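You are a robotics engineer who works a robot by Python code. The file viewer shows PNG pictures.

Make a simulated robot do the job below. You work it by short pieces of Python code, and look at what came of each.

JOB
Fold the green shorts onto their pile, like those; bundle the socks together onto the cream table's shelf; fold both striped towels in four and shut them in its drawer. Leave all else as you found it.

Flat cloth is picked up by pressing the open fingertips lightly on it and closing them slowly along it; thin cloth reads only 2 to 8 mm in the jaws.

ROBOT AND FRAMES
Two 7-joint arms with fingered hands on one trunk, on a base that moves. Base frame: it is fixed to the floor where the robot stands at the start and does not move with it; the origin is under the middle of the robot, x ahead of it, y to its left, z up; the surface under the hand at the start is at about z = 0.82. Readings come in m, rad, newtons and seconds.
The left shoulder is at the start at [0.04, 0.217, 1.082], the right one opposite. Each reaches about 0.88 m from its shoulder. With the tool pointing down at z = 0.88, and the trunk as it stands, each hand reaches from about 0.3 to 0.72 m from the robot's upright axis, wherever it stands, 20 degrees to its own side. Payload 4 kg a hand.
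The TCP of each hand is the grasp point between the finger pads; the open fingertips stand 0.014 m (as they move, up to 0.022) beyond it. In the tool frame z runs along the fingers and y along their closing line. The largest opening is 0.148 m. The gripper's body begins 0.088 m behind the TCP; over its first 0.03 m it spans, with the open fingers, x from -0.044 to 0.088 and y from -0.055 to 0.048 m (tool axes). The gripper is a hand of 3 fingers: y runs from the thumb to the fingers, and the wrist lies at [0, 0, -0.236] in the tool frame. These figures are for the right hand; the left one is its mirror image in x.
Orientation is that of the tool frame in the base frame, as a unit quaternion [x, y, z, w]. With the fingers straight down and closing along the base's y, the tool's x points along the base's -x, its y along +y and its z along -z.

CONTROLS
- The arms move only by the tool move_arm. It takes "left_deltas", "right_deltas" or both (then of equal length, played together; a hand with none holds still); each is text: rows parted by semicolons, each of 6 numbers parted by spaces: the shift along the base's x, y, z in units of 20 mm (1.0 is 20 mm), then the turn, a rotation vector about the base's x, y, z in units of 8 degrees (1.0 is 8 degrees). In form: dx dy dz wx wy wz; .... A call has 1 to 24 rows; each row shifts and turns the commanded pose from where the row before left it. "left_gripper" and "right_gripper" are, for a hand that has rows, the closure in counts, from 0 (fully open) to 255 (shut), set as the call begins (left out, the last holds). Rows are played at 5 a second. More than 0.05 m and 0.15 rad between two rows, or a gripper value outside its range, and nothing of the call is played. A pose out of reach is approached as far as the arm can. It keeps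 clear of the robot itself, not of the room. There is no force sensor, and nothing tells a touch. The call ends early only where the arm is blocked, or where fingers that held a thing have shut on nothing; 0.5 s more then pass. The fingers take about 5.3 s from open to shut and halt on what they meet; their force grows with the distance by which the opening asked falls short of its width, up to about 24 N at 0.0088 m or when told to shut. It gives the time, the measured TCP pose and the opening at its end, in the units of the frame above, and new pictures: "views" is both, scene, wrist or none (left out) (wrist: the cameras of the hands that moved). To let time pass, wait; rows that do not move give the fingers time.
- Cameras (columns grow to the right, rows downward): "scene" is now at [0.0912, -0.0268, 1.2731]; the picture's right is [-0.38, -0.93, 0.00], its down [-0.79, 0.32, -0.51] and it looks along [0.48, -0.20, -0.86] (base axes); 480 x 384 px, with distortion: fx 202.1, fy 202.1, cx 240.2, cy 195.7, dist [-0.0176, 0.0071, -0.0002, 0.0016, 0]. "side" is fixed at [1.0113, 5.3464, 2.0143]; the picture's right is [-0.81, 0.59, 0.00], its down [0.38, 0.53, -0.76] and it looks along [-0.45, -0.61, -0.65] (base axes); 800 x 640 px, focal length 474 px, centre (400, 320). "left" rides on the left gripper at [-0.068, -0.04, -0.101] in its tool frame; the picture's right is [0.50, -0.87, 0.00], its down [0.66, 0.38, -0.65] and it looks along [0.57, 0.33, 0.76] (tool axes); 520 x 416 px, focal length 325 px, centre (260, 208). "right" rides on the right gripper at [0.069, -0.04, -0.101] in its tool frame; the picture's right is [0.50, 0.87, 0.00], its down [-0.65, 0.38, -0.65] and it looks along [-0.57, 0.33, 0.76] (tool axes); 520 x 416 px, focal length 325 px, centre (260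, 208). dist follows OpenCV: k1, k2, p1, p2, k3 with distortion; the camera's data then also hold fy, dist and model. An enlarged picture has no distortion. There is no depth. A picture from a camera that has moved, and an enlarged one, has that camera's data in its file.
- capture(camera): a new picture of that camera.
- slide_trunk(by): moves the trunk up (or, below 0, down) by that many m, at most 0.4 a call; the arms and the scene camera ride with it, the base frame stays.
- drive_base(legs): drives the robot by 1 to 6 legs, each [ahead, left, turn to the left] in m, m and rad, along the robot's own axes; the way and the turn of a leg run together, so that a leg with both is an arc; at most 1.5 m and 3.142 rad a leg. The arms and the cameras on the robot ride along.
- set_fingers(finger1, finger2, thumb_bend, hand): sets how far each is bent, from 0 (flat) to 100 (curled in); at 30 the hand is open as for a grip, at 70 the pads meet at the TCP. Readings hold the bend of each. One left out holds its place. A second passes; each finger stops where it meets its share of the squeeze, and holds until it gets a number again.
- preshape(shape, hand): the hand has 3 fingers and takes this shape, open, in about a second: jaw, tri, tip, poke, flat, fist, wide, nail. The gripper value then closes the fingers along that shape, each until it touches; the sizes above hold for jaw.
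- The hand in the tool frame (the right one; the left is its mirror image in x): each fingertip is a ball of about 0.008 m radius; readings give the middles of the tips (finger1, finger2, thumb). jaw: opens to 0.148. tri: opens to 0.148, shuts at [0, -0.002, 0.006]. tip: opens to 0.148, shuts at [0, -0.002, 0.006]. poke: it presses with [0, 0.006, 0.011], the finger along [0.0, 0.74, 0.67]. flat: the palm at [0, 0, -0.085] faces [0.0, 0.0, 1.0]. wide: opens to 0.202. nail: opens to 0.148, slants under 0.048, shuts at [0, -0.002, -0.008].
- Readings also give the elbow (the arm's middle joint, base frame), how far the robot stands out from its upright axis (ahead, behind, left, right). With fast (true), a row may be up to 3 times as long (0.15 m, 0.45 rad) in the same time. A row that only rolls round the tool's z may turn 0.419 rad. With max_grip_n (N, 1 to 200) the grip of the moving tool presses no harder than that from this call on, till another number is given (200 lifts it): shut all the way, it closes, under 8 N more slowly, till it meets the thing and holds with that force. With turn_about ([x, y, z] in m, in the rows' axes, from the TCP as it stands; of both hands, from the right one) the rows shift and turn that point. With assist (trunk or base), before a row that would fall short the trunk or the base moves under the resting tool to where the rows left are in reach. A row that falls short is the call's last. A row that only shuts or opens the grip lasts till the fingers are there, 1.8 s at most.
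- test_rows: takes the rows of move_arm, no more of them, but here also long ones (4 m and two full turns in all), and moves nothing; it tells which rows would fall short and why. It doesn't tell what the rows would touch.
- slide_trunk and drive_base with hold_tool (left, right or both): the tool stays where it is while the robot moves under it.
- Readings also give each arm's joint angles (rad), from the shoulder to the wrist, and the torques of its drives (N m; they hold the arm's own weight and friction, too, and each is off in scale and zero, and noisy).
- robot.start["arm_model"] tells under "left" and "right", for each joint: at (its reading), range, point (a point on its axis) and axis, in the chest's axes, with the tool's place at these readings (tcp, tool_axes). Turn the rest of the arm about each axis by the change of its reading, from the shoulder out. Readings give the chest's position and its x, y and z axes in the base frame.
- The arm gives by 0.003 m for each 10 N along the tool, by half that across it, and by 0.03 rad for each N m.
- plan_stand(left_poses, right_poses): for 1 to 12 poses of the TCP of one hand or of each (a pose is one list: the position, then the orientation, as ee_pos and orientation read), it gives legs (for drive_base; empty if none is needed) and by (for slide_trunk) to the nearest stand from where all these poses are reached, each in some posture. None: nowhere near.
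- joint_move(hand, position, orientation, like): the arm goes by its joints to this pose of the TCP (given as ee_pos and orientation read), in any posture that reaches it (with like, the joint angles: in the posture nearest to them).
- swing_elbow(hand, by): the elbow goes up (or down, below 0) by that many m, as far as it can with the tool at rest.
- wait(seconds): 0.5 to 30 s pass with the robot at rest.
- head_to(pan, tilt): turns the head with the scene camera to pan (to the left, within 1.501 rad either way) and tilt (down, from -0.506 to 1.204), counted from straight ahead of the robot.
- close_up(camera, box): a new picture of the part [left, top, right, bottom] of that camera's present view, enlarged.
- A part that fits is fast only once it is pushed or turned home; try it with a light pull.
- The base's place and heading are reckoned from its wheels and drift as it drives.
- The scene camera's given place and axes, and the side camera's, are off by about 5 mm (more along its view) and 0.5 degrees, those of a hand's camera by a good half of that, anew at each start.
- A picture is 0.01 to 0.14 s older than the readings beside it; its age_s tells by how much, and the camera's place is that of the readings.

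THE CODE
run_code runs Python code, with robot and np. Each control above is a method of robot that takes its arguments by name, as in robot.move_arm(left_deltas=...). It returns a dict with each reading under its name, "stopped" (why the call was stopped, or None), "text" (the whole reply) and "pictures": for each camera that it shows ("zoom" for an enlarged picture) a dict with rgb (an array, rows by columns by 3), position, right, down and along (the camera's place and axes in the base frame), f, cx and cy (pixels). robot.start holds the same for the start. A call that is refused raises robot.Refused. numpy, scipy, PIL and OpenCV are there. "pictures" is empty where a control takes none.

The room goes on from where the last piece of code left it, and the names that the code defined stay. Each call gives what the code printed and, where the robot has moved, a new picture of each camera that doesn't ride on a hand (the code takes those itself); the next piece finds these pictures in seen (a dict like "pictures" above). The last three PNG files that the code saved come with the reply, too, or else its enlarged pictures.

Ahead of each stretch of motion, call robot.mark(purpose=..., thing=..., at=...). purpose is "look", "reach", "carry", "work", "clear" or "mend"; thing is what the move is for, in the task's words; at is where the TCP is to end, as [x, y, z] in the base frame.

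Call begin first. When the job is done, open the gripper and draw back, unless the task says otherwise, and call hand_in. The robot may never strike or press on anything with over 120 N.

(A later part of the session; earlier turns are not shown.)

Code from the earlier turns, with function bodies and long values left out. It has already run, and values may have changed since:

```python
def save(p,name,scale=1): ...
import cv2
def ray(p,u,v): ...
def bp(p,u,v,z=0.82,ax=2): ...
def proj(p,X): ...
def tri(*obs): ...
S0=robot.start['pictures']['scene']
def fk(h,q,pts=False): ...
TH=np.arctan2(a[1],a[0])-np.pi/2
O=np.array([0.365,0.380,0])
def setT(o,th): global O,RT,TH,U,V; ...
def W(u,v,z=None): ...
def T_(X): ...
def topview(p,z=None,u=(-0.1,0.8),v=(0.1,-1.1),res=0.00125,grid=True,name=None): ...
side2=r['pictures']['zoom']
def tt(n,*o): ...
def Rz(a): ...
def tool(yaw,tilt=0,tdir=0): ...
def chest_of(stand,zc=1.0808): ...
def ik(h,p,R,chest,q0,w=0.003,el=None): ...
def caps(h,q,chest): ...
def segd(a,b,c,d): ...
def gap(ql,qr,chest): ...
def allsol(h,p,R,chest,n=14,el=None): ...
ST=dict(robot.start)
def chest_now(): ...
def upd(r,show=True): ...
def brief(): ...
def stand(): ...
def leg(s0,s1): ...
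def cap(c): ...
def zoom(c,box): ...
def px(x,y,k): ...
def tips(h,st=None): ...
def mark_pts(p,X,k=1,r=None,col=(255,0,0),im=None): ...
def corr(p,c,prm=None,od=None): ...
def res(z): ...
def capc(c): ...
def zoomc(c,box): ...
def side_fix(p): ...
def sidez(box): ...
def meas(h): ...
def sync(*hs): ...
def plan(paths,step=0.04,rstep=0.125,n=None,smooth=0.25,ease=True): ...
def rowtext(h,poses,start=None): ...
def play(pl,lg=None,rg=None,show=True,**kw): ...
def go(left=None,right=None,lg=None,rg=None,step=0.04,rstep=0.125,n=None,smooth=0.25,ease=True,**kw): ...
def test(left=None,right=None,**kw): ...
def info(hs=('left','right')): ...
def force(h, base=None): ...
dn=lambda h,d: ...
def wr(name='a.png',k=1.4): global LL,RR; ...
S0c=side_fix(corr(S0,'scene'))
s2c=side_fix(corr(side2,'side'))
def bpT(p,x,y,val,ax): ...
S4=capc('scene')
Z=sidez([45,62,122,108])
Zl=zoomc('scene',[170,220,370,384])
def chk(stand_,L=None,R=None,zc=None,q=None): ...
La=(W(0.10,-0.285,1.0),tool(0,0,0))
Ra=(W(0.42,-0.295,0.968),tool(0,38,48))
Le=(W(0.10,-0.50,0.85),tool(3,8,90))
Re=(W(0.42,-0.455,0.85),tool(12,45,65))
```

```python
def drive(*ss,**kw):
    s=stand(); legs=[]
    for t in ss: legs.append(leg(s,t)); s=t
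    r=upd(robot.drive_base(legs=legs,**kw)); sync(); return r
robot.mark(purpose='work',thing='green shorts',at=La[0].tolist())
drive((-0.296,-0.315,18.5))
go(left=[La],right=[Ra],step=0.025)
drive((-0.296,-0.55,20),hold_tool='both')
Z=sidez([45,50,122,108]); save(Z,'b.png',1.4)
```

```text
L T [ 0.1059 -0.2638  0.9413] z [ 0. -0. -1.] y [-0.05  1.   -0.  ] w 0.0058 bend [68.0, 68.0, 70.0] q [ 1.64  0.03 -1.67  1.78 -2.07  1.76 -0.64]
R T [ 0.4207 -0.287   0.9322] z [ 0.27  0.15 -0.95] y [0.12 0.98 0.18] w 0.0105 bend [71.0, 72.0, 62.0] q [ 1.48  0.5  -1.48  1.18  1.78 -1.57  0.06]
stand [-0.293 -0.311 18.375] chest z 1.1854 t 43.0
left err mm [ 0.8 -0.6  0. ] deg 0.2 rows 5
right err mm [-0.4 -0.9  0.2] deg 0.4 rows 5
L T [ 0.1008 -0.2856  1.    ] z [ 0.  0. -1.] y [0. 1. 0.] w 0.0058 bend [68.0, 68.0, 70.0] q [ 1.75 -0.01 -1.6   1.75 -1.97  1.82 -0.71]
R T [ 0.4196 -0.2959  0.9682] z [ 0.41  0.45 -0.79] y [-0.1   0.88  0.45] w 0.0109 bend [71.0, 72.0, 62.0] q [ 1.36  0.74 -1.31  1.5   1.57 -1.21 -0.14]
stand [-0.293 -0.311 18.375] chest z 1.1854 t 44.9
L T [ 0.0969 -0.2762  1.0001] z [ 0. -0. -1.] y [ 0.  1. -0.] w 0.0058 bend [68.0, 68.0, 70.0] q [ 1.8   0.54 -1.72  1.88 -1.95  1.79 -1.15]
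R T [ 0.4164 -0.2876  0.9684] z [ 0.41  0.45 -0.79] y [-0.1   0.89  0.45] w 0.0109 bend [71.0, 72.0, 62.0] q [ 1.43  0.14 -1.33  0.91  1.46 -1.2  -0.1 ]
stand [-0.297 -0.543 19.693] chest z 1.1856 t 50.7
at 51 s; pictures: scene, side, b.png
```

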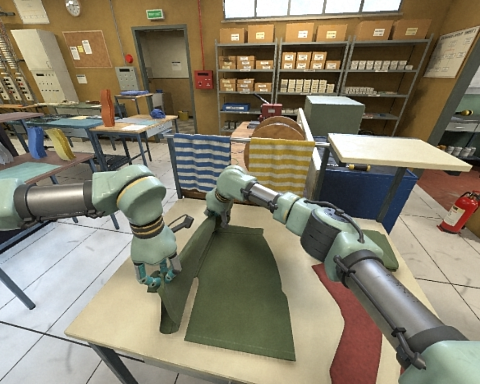

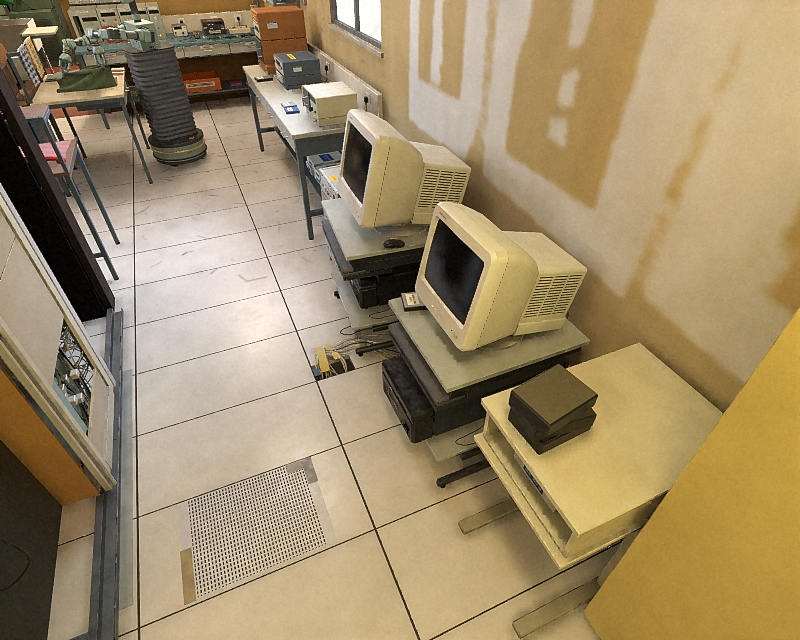

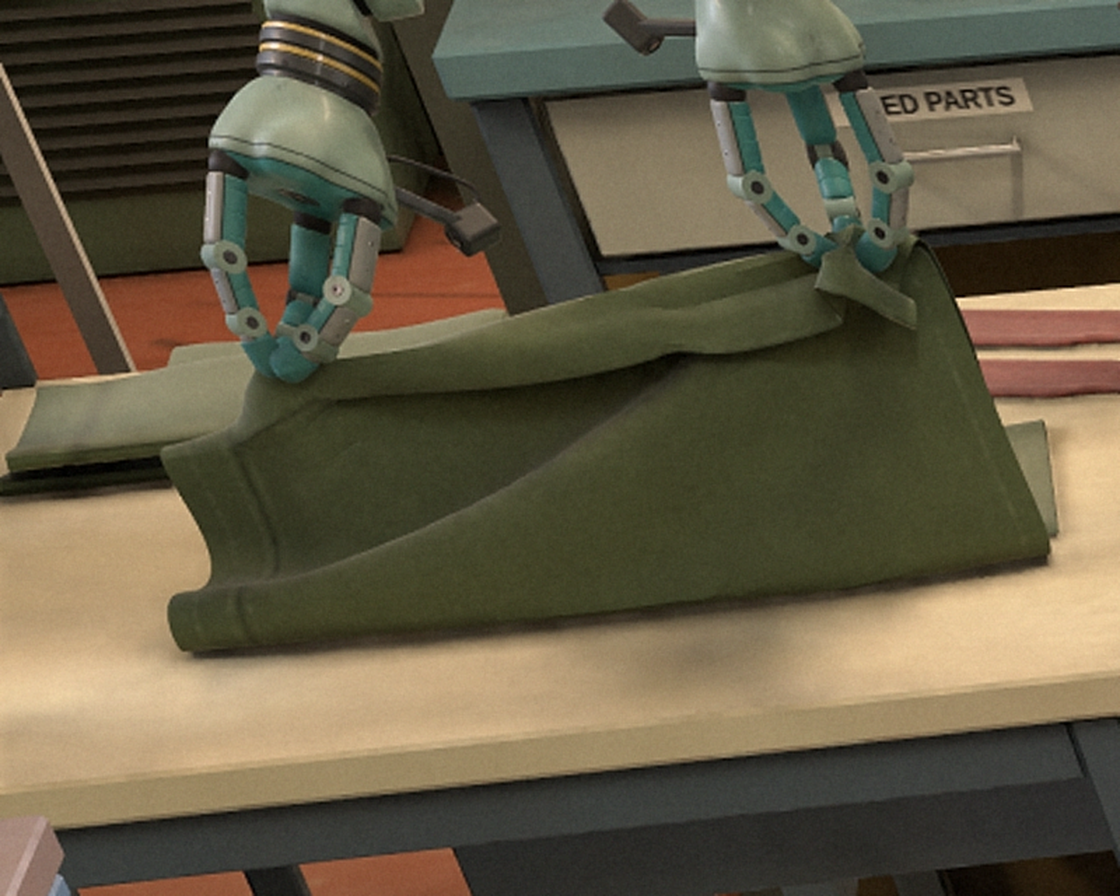

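```python
def scene_hi(box=(0,0,480,384),nx=3,ny=3):
    """tiles of enlarged pictures"""
    xs=np.linspace(box[0],box[2],nx+1); ys=np.linspace(box[1],box[3],ny+1); out=[]
    for i in range(nx):
        for j in range(ny):
            out.append(zoomc('scene',[max(0,xs[i]-4),max(0,ys[j]-4),min(480,xs[i+1]+4),min(384,ys[j+1]+4)]))
    return out
def tophi(z=0.822,u=(-0.05,0.75),v=(0.05,-1.05),res=0.001,name='a.png',grid=True):
    S=capc('scene'); c=np.array([W(a,b,z) for a in np.linspace(*u,6) for b in np.linspace(*v,6)]); ok=(c-S['position'])@S['along']>0.05; P=proj(S,c[ok])
    box=[max(0,P[:,0].min()),max(0,P[:,1].min()),min(480,P[:,0].max()),min(384,P[:,1].max())]
    tiles=scene_hi(box,2,2); im=topview(S,z,u,v,res,grid=False)
    for t in tiles:
        t2=dict(t); t2['rgb']=np.full_like(t['rgb'],255); m=topview(t2,z,u,v,res,grid=False)[...,0]>=255
        m=cv2.erode(m.astype(np.uint8),np.ones((5,5)),borderValue=1)>0
        im[m]=topview(t,z,u,v,res,grid=False)[m]
    if grid:
        ov=im.copy(); st=0.1 if res>0.0008 else 0.05
        for g in np.arange(np.ceil(u[0]/st)*st,u[1],st):
            y=int(round((u[1]-g)/res)); cv2.line(ov,(0,y),(im.shape[1],y),(0,255,255),1)
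            for I in (im,ov): cv2.putText(I,'%.2f'%g,(2,y-2),0,0.4,(255,0,255),1)
        for g in np.arange(np.ceil(v[1]/st)*st,v[0],st):
            x=int(round((v[0]-g)/res)); cv2.line(ov,(x,0),(x,im.shape[0]),(0,255,255),1)
            for I in (im,ov): cv2.putText(I,'%.2f'%g,(x+2,12),0,0.4,(255,0,255),1)
        im=cv2.addWeighted(im,0.7,ov,0.3,0)
    if name: save(im,name)
    return im
tophi(z=0.818)
Zl=zoomc('scene',[120,200,320,370]); save(Zl,'c.png',2)
```

```text
at 51 s; pictures: a.png, c.png
```

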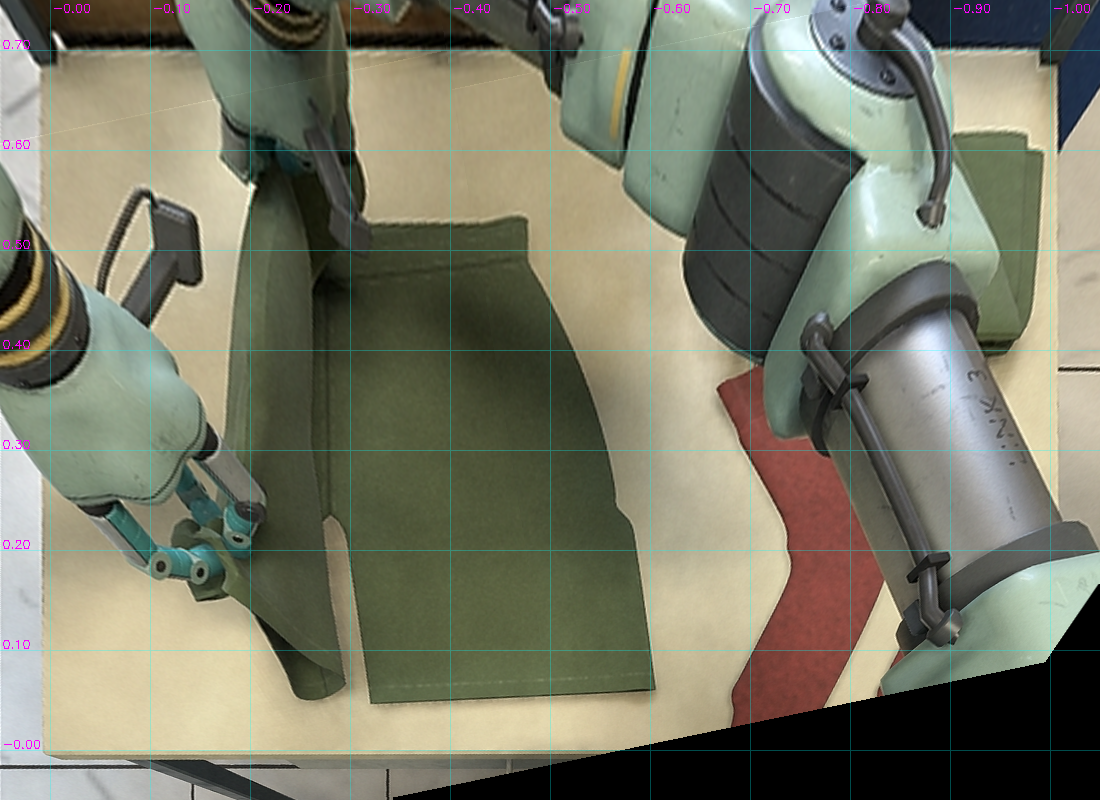

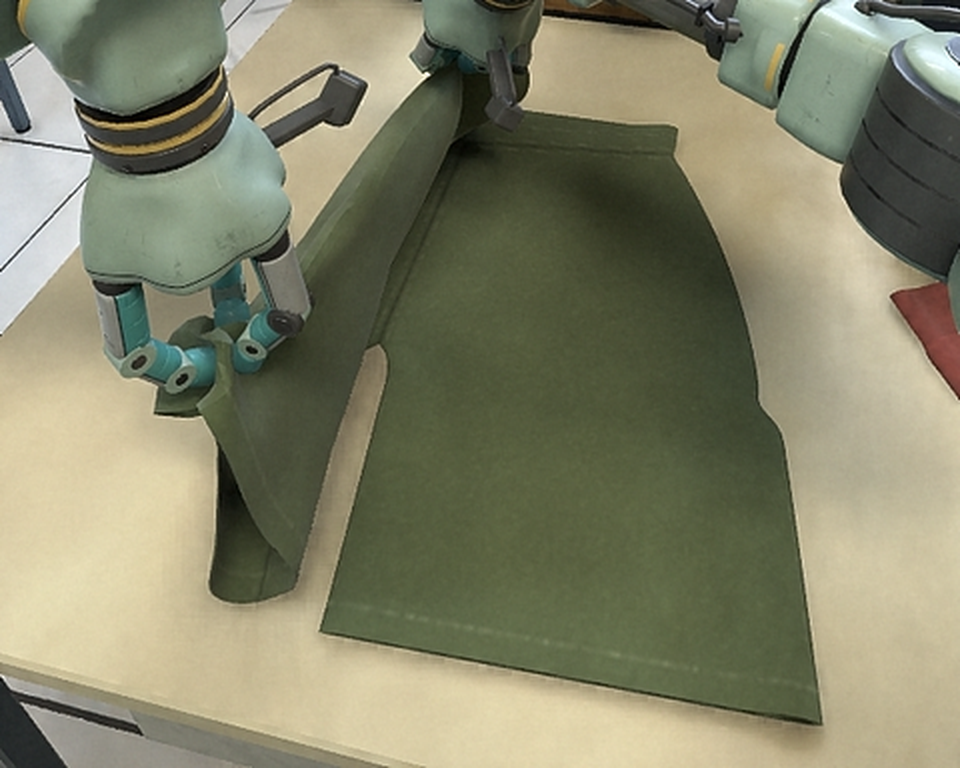

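```python
def shiftT(du=0,dv=0,dth=0,about=(0.3,-0.5)):
    """the table is seen displaced by du,dv and turned by dth (deg) in the present table frame"""
    c=W(about[0],about[1],0); setT(c+Rz(np.radians(dth))@(O-c)+U*du+V*dv,TH+np.radians(dth))
shiftT(-0.002,0.008)
robot.mark(purpose='work',thing='green shorts',at=W(0.104,-0.485,0.862).tolist())
go(left=[(W(0.10,-0.325,1.018),tool(0)),(W(0.102,-0.42,0.945),tool(2,5,90)),(W(0.104,-0.485,0.865),tool(3,10,90))],
   right=[(W(0.42,-0.325,0.968),tool(3,38,52)),(W(0.422,-0.395,0.92),tool(8,39,60)),(W(0.424,-0.445,0.862),tool(12,40,66))],step=0.022)
Z=sidez([45,60,122,108]); save(Z,'b.png',1.4)
tophi(z=0.825,u=(-0.02,0.62),v=(-0.1,-0.75),res=0.0008); wr('c.png')
```

```text
left err mm [ 0.3 -1.   0.4] deg 0.1 rows 14
right err mm [-0.8 -1.8 -0.2] deg 0.3 rows 14
L T [ 0.1043 -0.486   0.8654] z [ 0.    0.17 -0.98] y [-0.05  0.98  0.17] w 0.0058 bend [68.0, 69.0, 70.0] q [ 1.57 -0.09 -1.86  1.66 -2.17  1.75 -0.64]
R T [ 0.4232 -0.4468  0.8618] z [ 0.26  0.59 -0.77] y [-0.28  0.81  0.52] w 0.0105 bend [71.0, 72.0, 62.0] q [ 1.15  0.5  -1.16  1.1   1.67 -1.05 -0.71]
stand [-0.295 -0.551 19.693] chest z 1.1856 t 54.7
at 55 s; pictures: scene, side, b.png, a.png, c.png
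```

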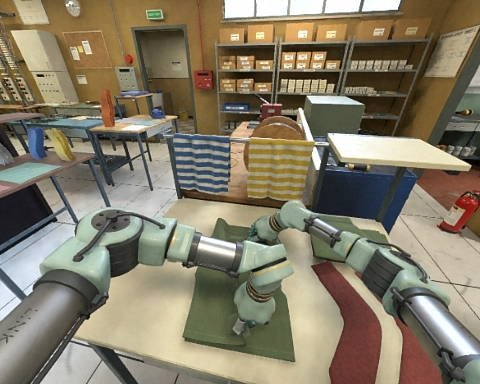

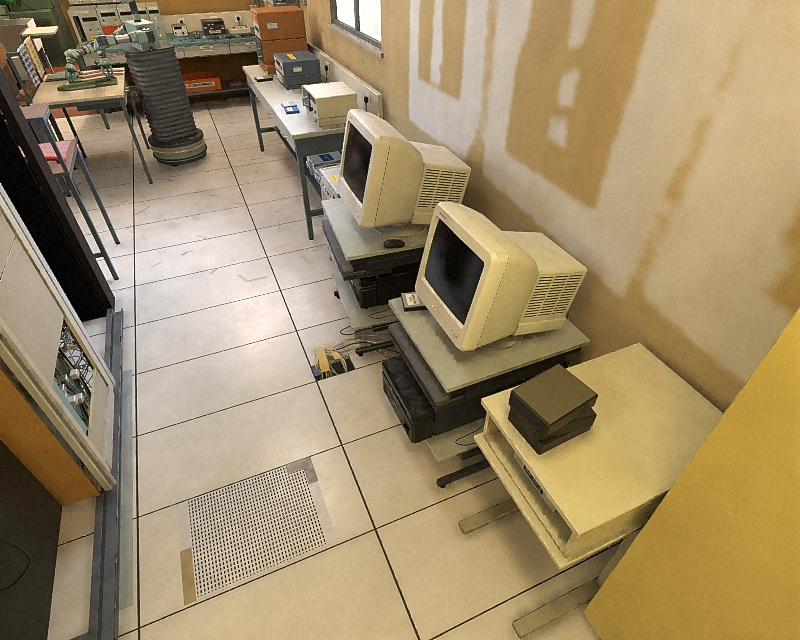

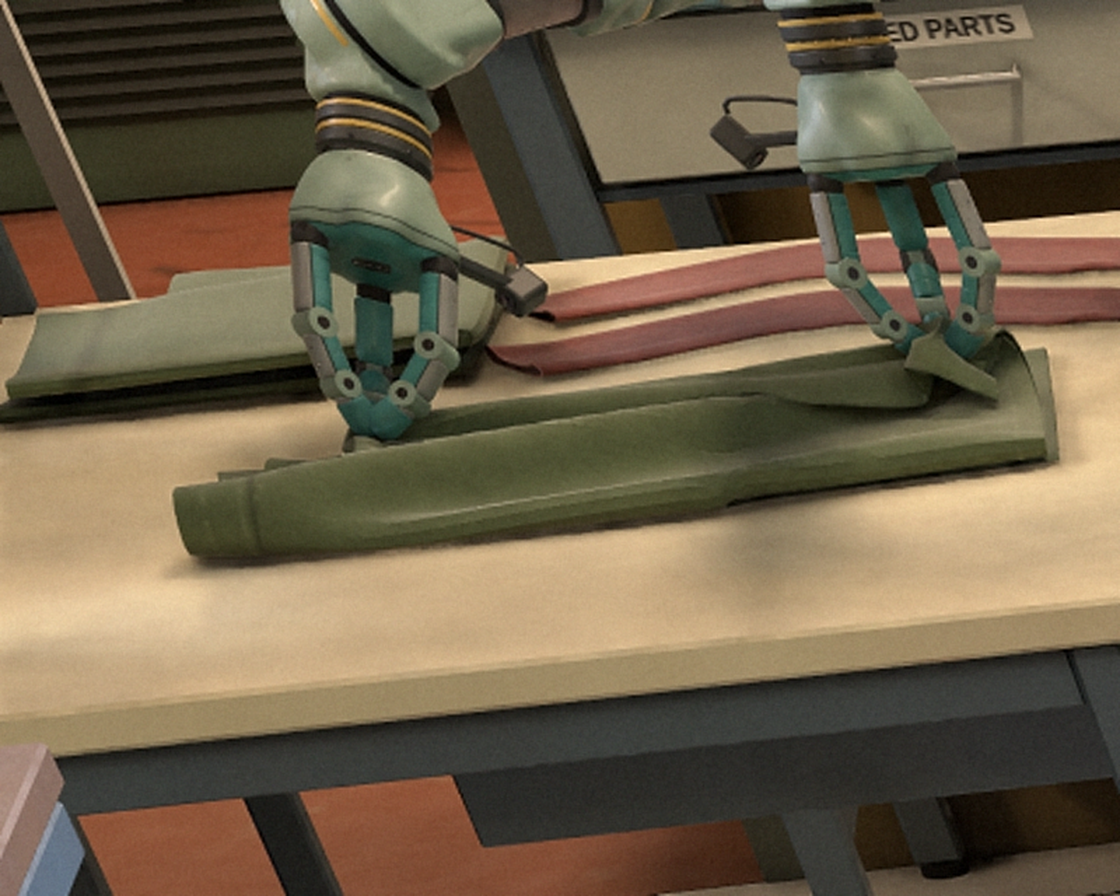

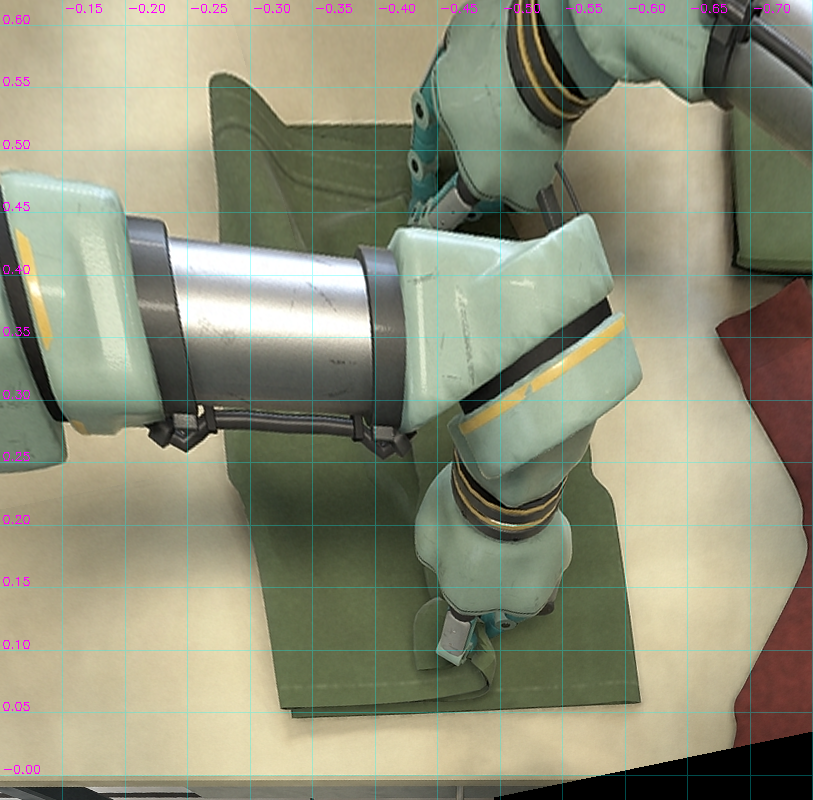

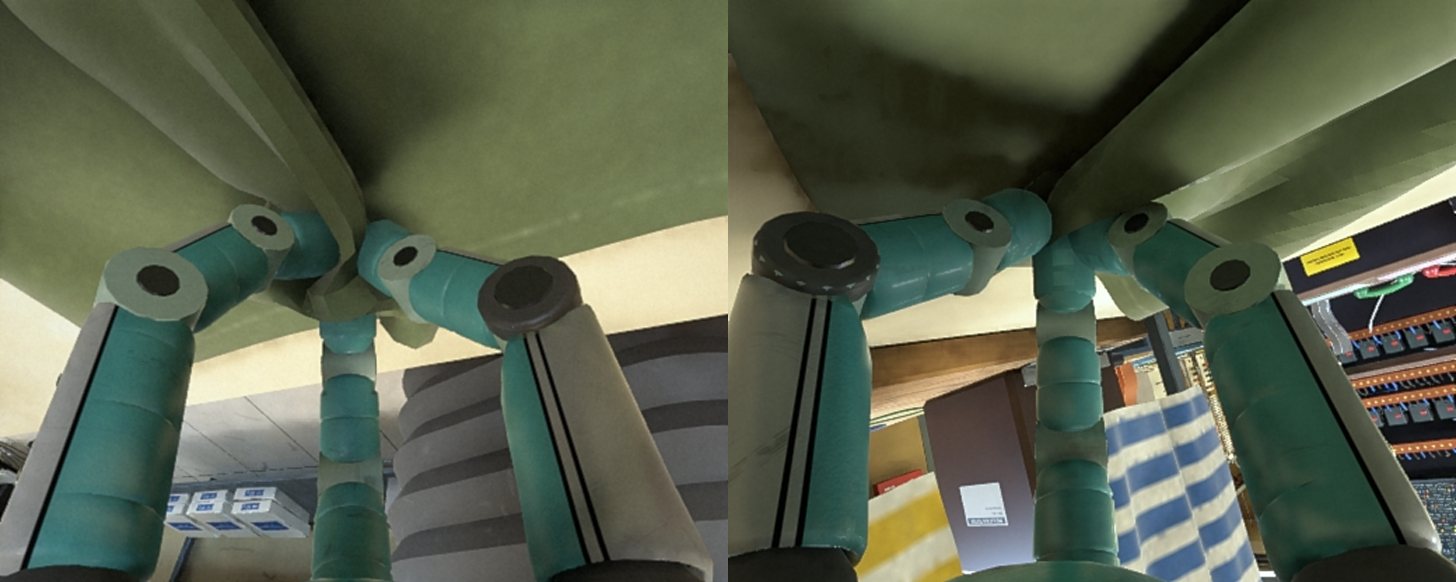

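```python
def tipsat(p,R,count):
    r=0.082-0.0735*count/255; loc=np.array([[0.866*r,0.5*r,0.006],[-0.866*r,0.5*r,0.006],[0,-r,0.006]])
    return np.array([T_(x) for x in p+loc@R.T])
Lp=[(W(0.104,-0.492,0.862),tool(3,8,90))]; Rp=[(W(0.424,-0.452,0.86),tool(10,30,48))]
Lq=[(W(0.105,-0.54,0.853),tool(3,0)),(W(0.106,-0.595,0.851),tool(3,4,-90)),(W(0.106,-0.615,0.895),tool(3,8,-90))]
Rq=[(W(0.424,-0.49,0.858),tool(14,20,25)),(W(0.424,-0.54,0.855),tool(14,18,18)),(W(0.41,-0.58,0.90),tool(10,20,18))]
for p,R in Rp+Rq: print(tipsat(p,R,175)[:,2])
robot.mark(purpose='work',thing='green shorts',at=Lq[-1][0].tolist())
go(left=Lp,right=Rp,lg=175,rg=175,n=6,ease=False)
go(left=Lq,right=Rq,step=0.015)
Z=sidez([45,60,122,108]); save(Z,'b.png',1.4)
tophi(z=0.825,u=(-0.02,0.62),v=(-0.1,-0.75),res=0.0008); wr('c.png')
```

```text
[0.8489 0.8704 0.8451]
[0.8442 0.8626 0.8503]
[0.8412 0.8581 0.8486]
[0.8859 0.9044 0.8929]
left err mm [ 0.3 -1.5  0.3] deg 0.1 rows 6
right err mm [-0.2 -1.7  0.2] deg 0.3 rows 6
L T [ 0.1043 -0.4935  0.8623] z [ 0.    0.14 -0.99] y [-0.05  0.99  0.14] w 0.0473 bend [57.0, 57.0, 57.0] q [ 1.56 -0.08 -1.83  1.67 -2.18  1.75 -0.64]
R T [ 0.4238 -0.4537  0.8602] z [ 0.34  0.38 -0.86] y [-0.23  0.92  0.31] w 0.0473 bend [58.0, 57.0, 57.0] q [ 1.25  0.47 -1.33  1.16  1.5  -1.19 -0.38]
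stand [-0.295 -0.551 19.693] chest z 1.1822 t 56.5
left err mm [-0.2 -1.5 -0.1] deg 0.4 rows 12
right err mm [-0.3 -1.2 -0.4] deg 0.3 rows 12
L T [ 0.1058 -0.6165  0.8949] z [-0.   -0.13 -0.99] y [-0.05  0.99 -0.13] w 0.0473 bend [57.0, 57.0, 57.0] q [ 1.48 -0.21 -1.66  1.55 -2.13  1.63 -0.58]
R T [ 0.4097 -0.5812  0.8996] z [ 0.32  0.11 -0.94] y [-0.18  0.98  0.05] w 0.0473 bend [58.0, 57.0, 57.0] q [ 1.37  0.67 -1.42  1.39  1.63 -1.55 -0.21]
stand [-0.295 -0.551 19.693] chest z 1.189 t 60.1
at 60 s; pictures: scene, side, b.png, a.png, c.png
```

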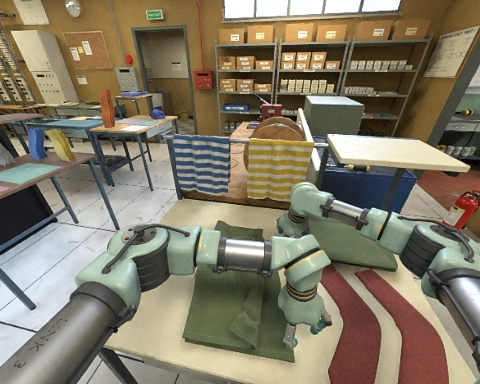

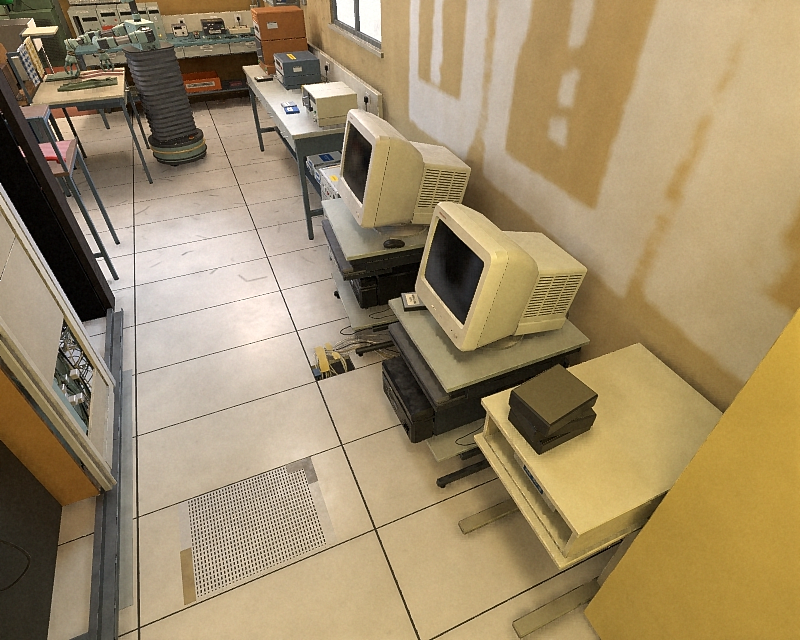

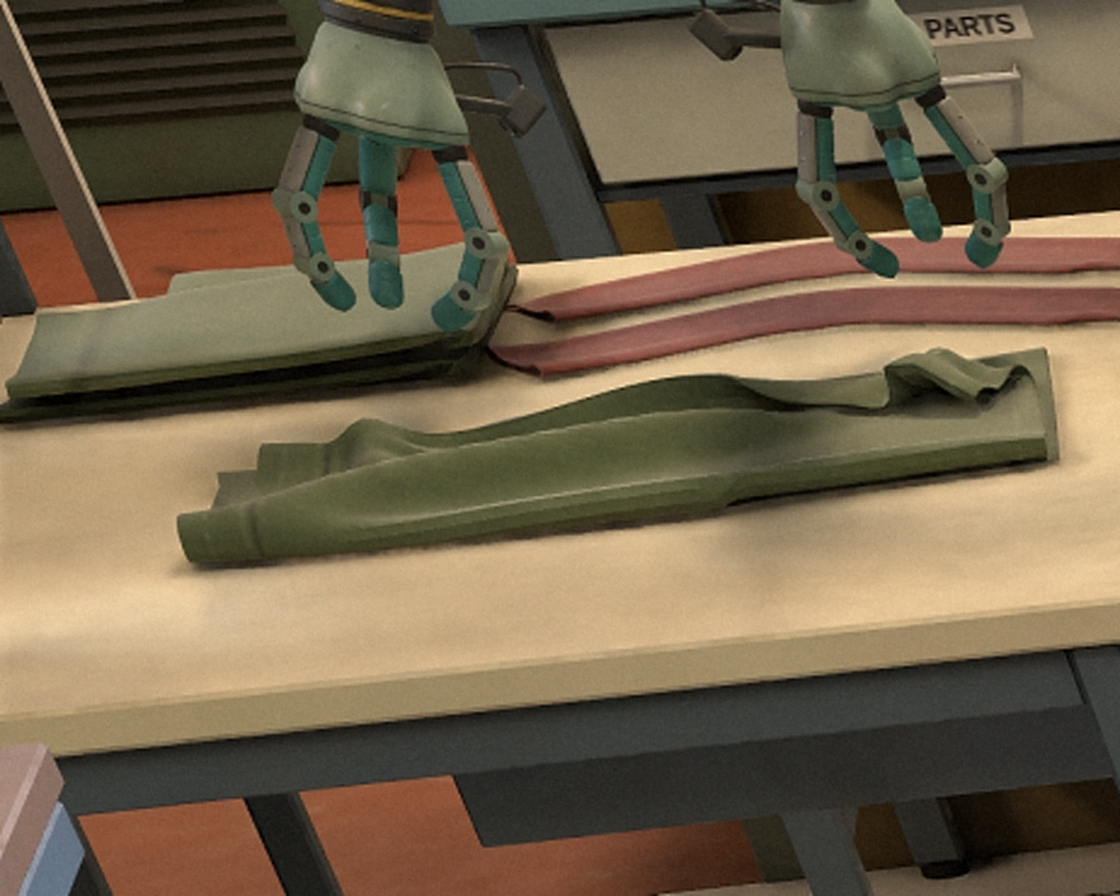

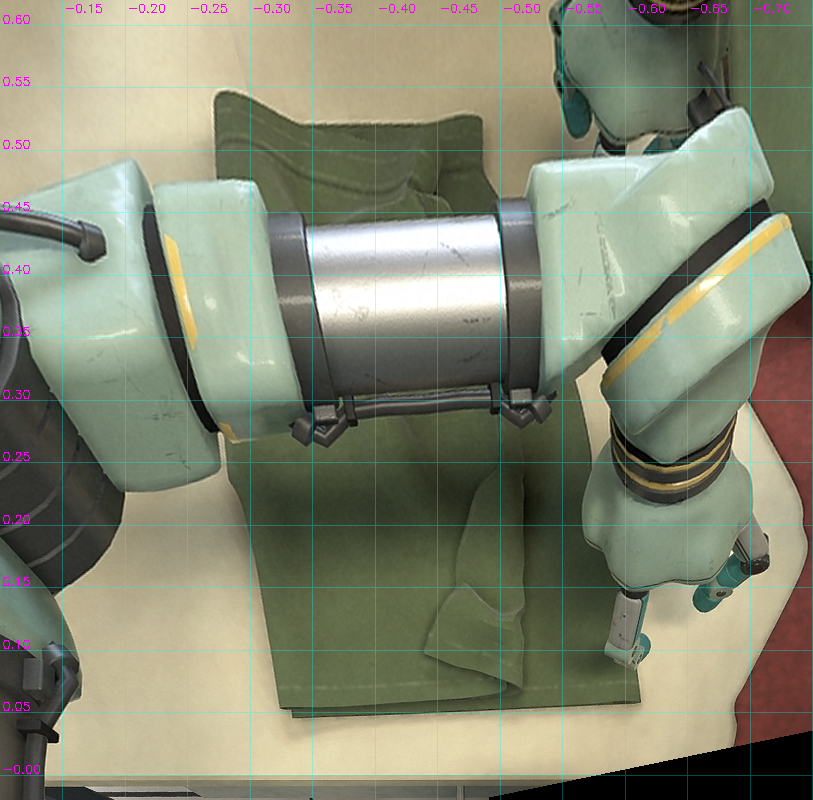

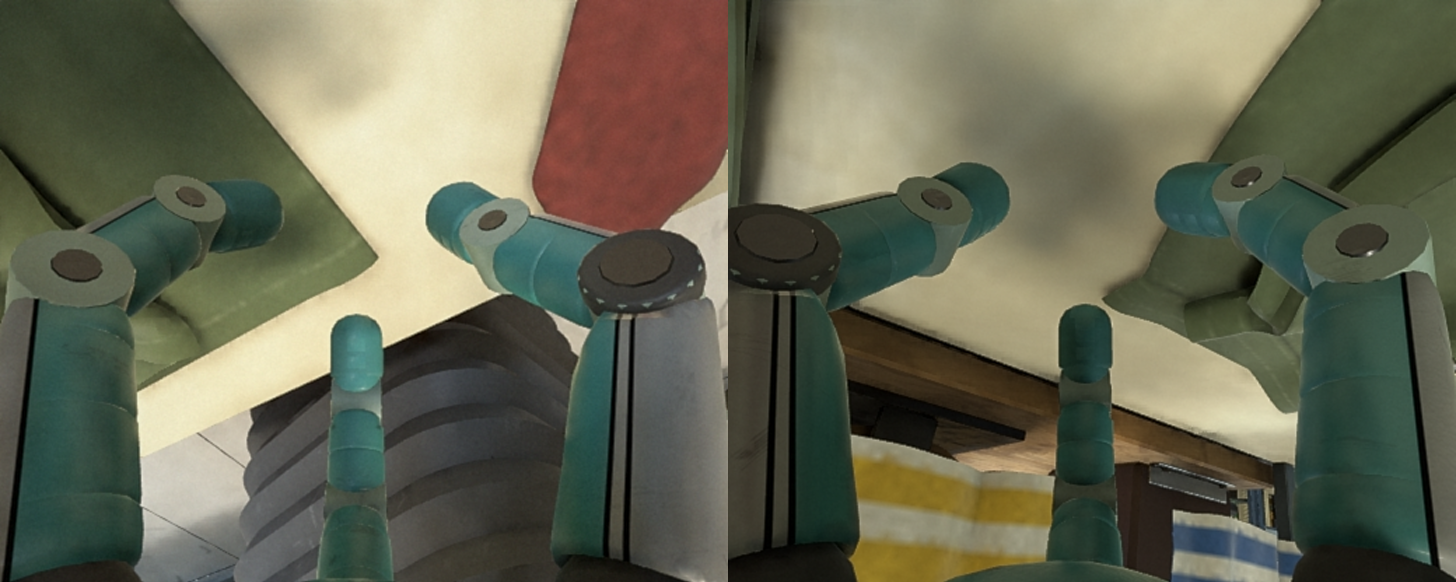

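```python
robot.mark(purpose='mend',thing='green shorts',at=W(0.125,-0.40,0.885).tolist())
go(left=[(W(0.115,-0.52,0.91),tool(0,4,-90)),(W(0.125,-0.40,0.885),tool(0,6,-90))],lg=215,step=0.035)
tophi(z=0.828,u=(-0.02,0.62),v=(-0.1,-0.75),res=0.0008); wr('c.png')
Zl=zoomc('scene',[190,200,310,370]); save(Zl,'b.png',2.4)
```

```text
left err mm [ 0.3 -0.7  0.2] deg 0.1 rows 8
L T [ 0.1253 -0.4007  0.8852] z [-0.   -0.1  -0.99] y [ 0.    0.99 -0.1 ] w 0.0241 bend [64.0, 64.0, 64.0] q [ 1.52  0.29 -1.73  1.76 -2.07  1.57 -0.91]
R T [ 0.4098 -0.5809  0.8998] z [ 0.32  0.11 -0.94] y [-0.18  0.98  0.05] w 0.0473 bend [58.0, 57.0, 57.0] q [ 1.37  0.67 -1.42  1.39  1.63 -1.55 -0.21]
stand [-0.295 -0.551 19.693] chest z 1.189 t 62.2
at 62 s; pictures: scene, side, a.png, c.png, b.png
```

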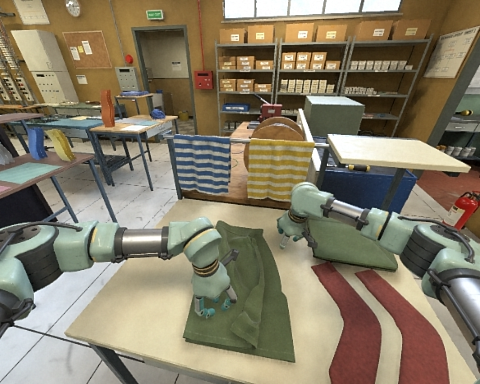

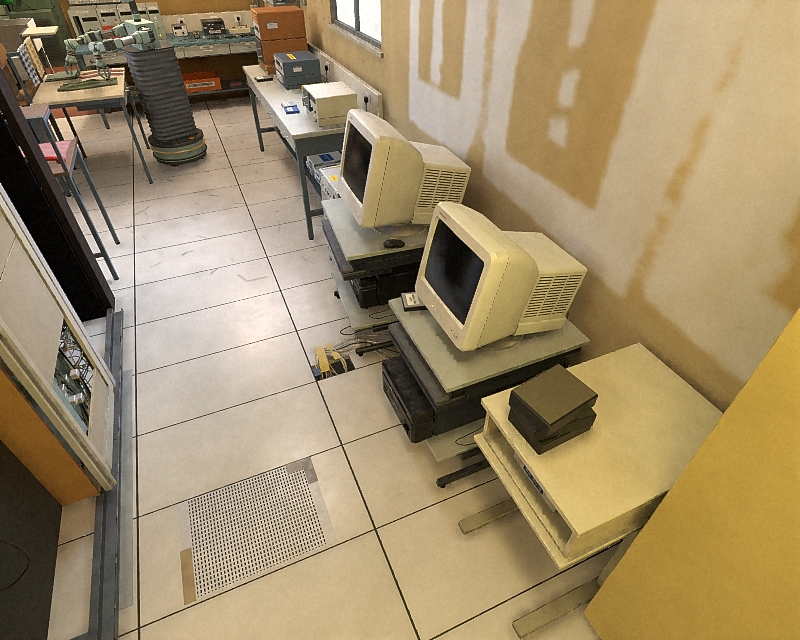

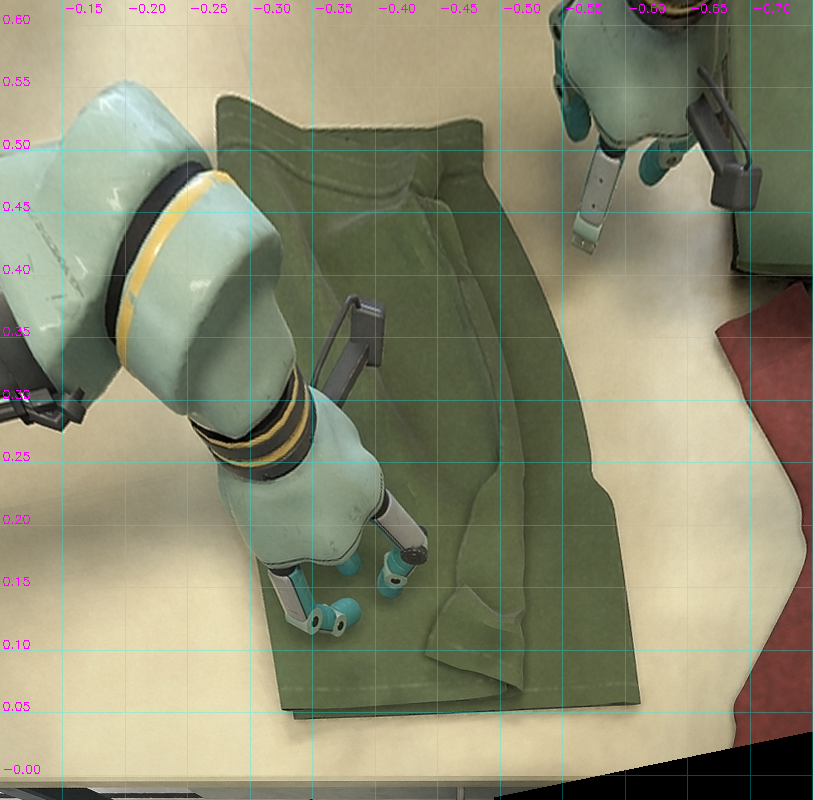

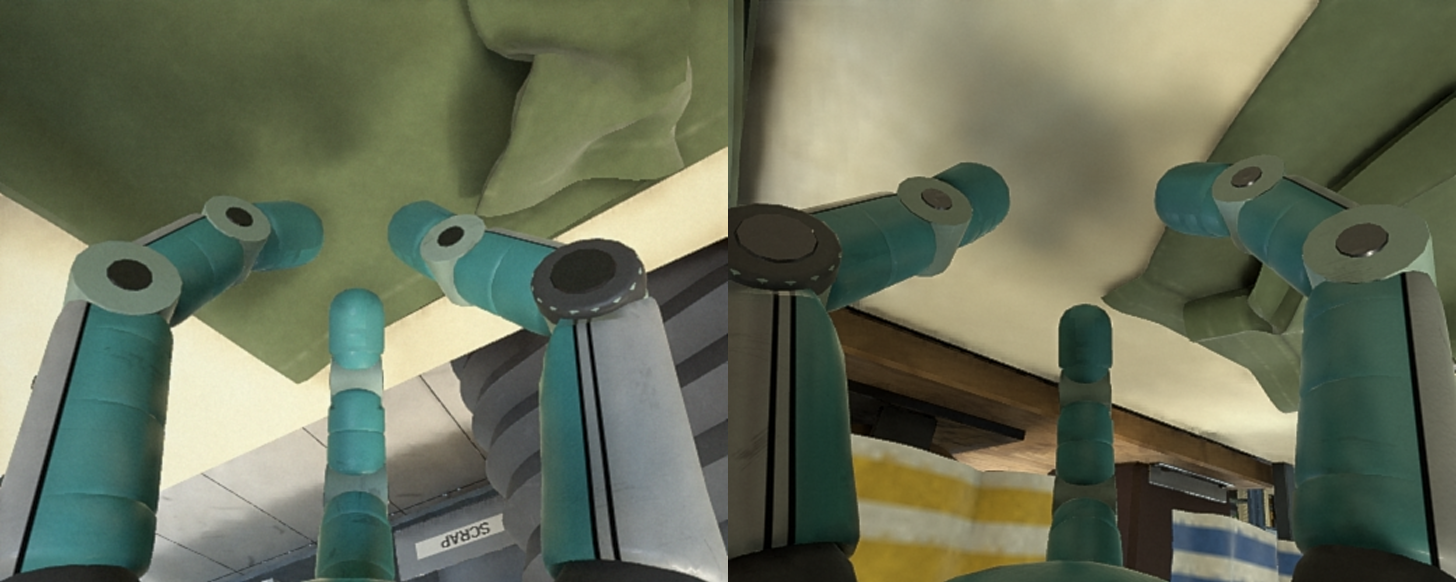

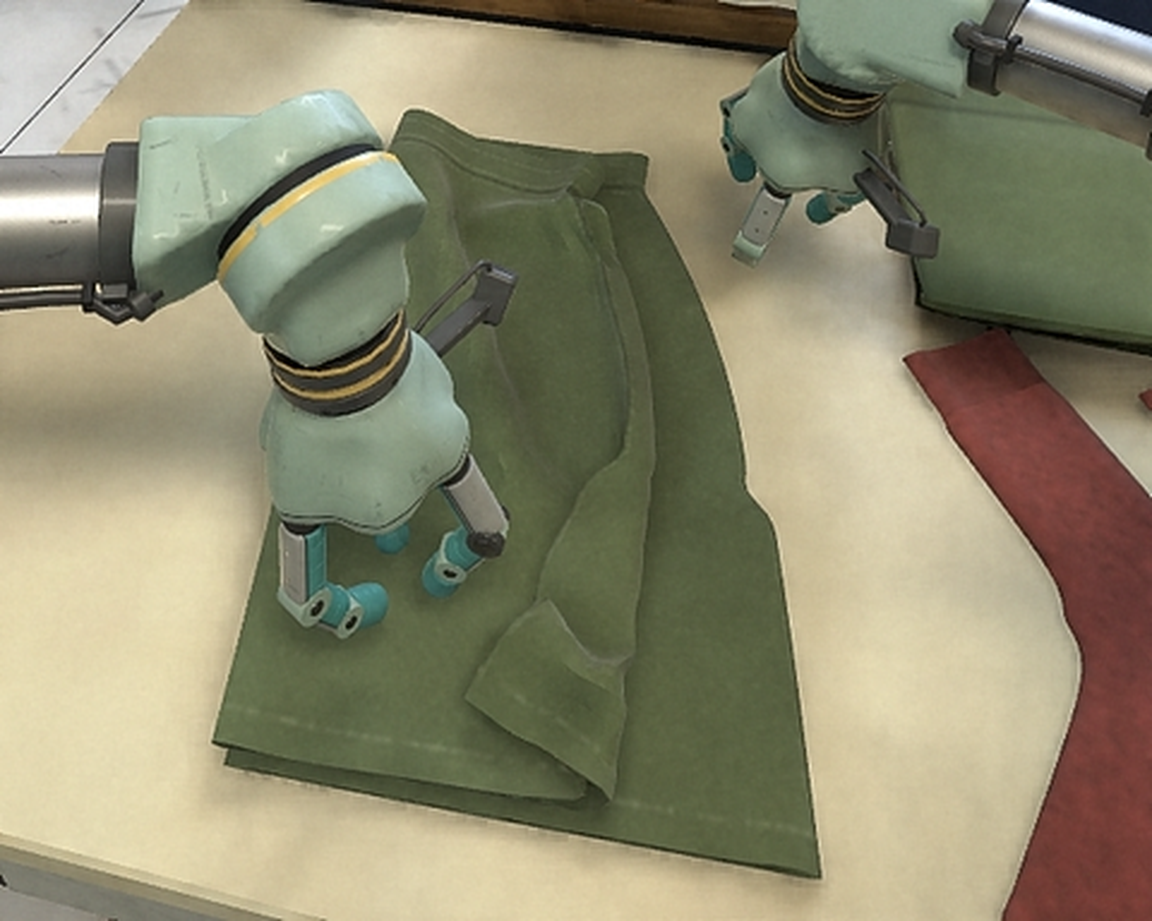

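```python
tt('flap corner',(Zl,*px(466,698,2.4)),(LL,*px(478,213,1.4)))
tt('arch',(Zl,*px(549,599,2.4)),(LL,*px(531,60,1.4)))
tt('hem inner',(Zl,*px(213,742,2.4)),(LL,*px(298,383,1.4)))
tt('ridge R',(Zl,*px(629,657,2.4)),(LL,*px(690,57,1.4)))
Zw=zoomc('left',[290,0,520,184]); save(Zw,'a.png',1.6)
Zd=sidez([84,74,108,93]); save(Zd,'b.png')
```

```text
flap corner [ 0.0925 -0.4414  0.8375] [0.0004, 0.0004]
arch [ 0.1394 -0.4723  0.8519] [0.0019, 0.0019]
hem inner [ 0.0505 -0.3283  0.834 ] [0.0008, 0.0008]
ridge R [ 0.1174 -0.5144  0.8531] [0.0042, 0.0042]
at 62 s; pictures: a.png, b.png
```

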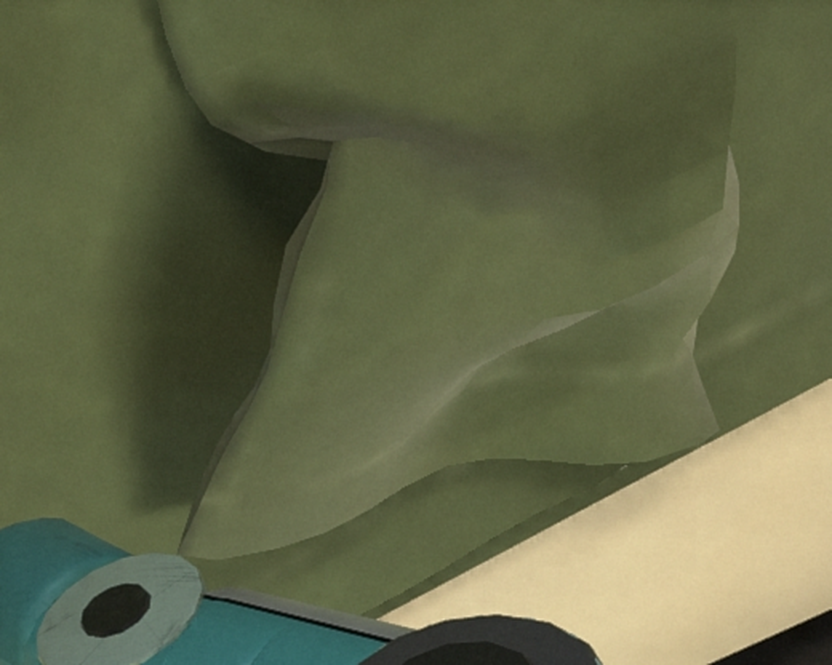

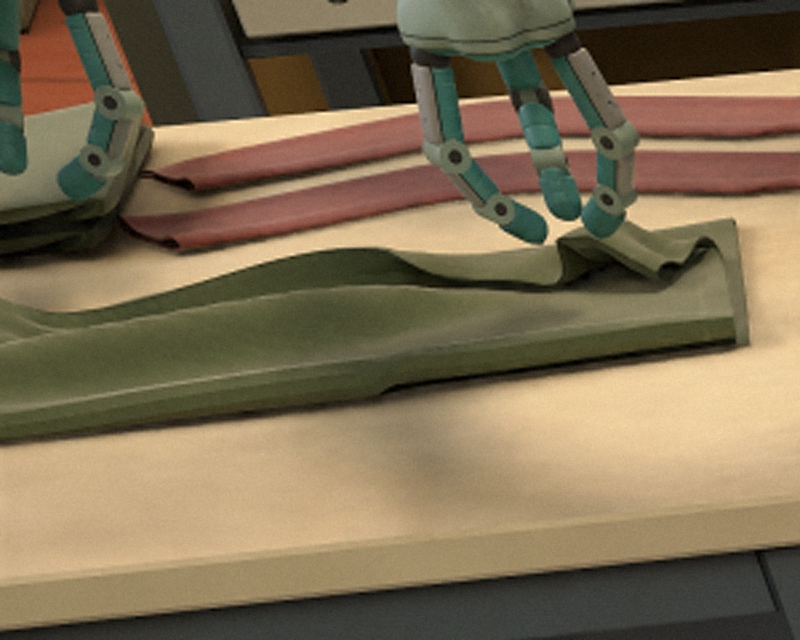

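```python
robot.mark(purpose='mend',thing='green shorts',at=W(0.127,-0.484,0.849).tolist())
upd(robot.set_fingers(finger1=67,finger2=67,thumb_bend=48,hand='left'),show=False); print(ST['left_bend'],ST['left_fingertips'])
RF=tool(0,30,-90)
go(left=[(W(0.127,-0.425,0.853),RF),(W(0.127,-0.445,0.848),RF),(W(0.127,-0.484,0.848),RF)],step=0.015)
info(['left']); wr('a.png')
Zd=sidez([84,72,108,91]); save(Zd,'b.png')
Zl=zoomc('scene',[190,270,310,366]); save(Zl,'c.png',2)
```

```text
[67.0, 67.0, 48.0] [[-0.0115, 0.007, 0.005], [0.0115, 0.0074, 0.0061], [0.0004, -0.0482, 0.0056]]
left err mm [-0.  -1.5 -0.3] deg 0.2 rows 9
L T [ 0.127  -0.4855  0.8477] z [-0.   -0.5  -0.87] y [ 0.    0.87 -0.5 ] w 0.0418 bend [67.0, 67.0, 48.0] q [ 1.23  0.3  -1.53  1.68 -1.98  1.3  -0.98]
R T [ 0.4099 -0.5812  0.8997] z [ 0.32  0.11 -0.94] y [-0.18  0.98  0.05] w 0.0473 bend [58.0, 57.0, 57.0] q [ 1.36  0.67 -1.42  1.38  1.62 -1.55 -0.21]
stand [-0.295 -0.551 19.693] chest z 1.1904 t 65.5
left tips [[0.1385, -0.4819, 0.8399], [0.1155, -0.4821, 0.8387], [0.1272, -0.5311, 0.8674]] tq [21.19, 0.82, 5.44, 2.03, 0.28, -0.24, 0.15] loc [[-0.0115, 0.007, 0.005], [0.0115, 0.0074, 0.0061], [-0.0003, -0.0494, 0.0057]]
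at 65 s; pictures: scene, side, a.png, b.png, c.png
```

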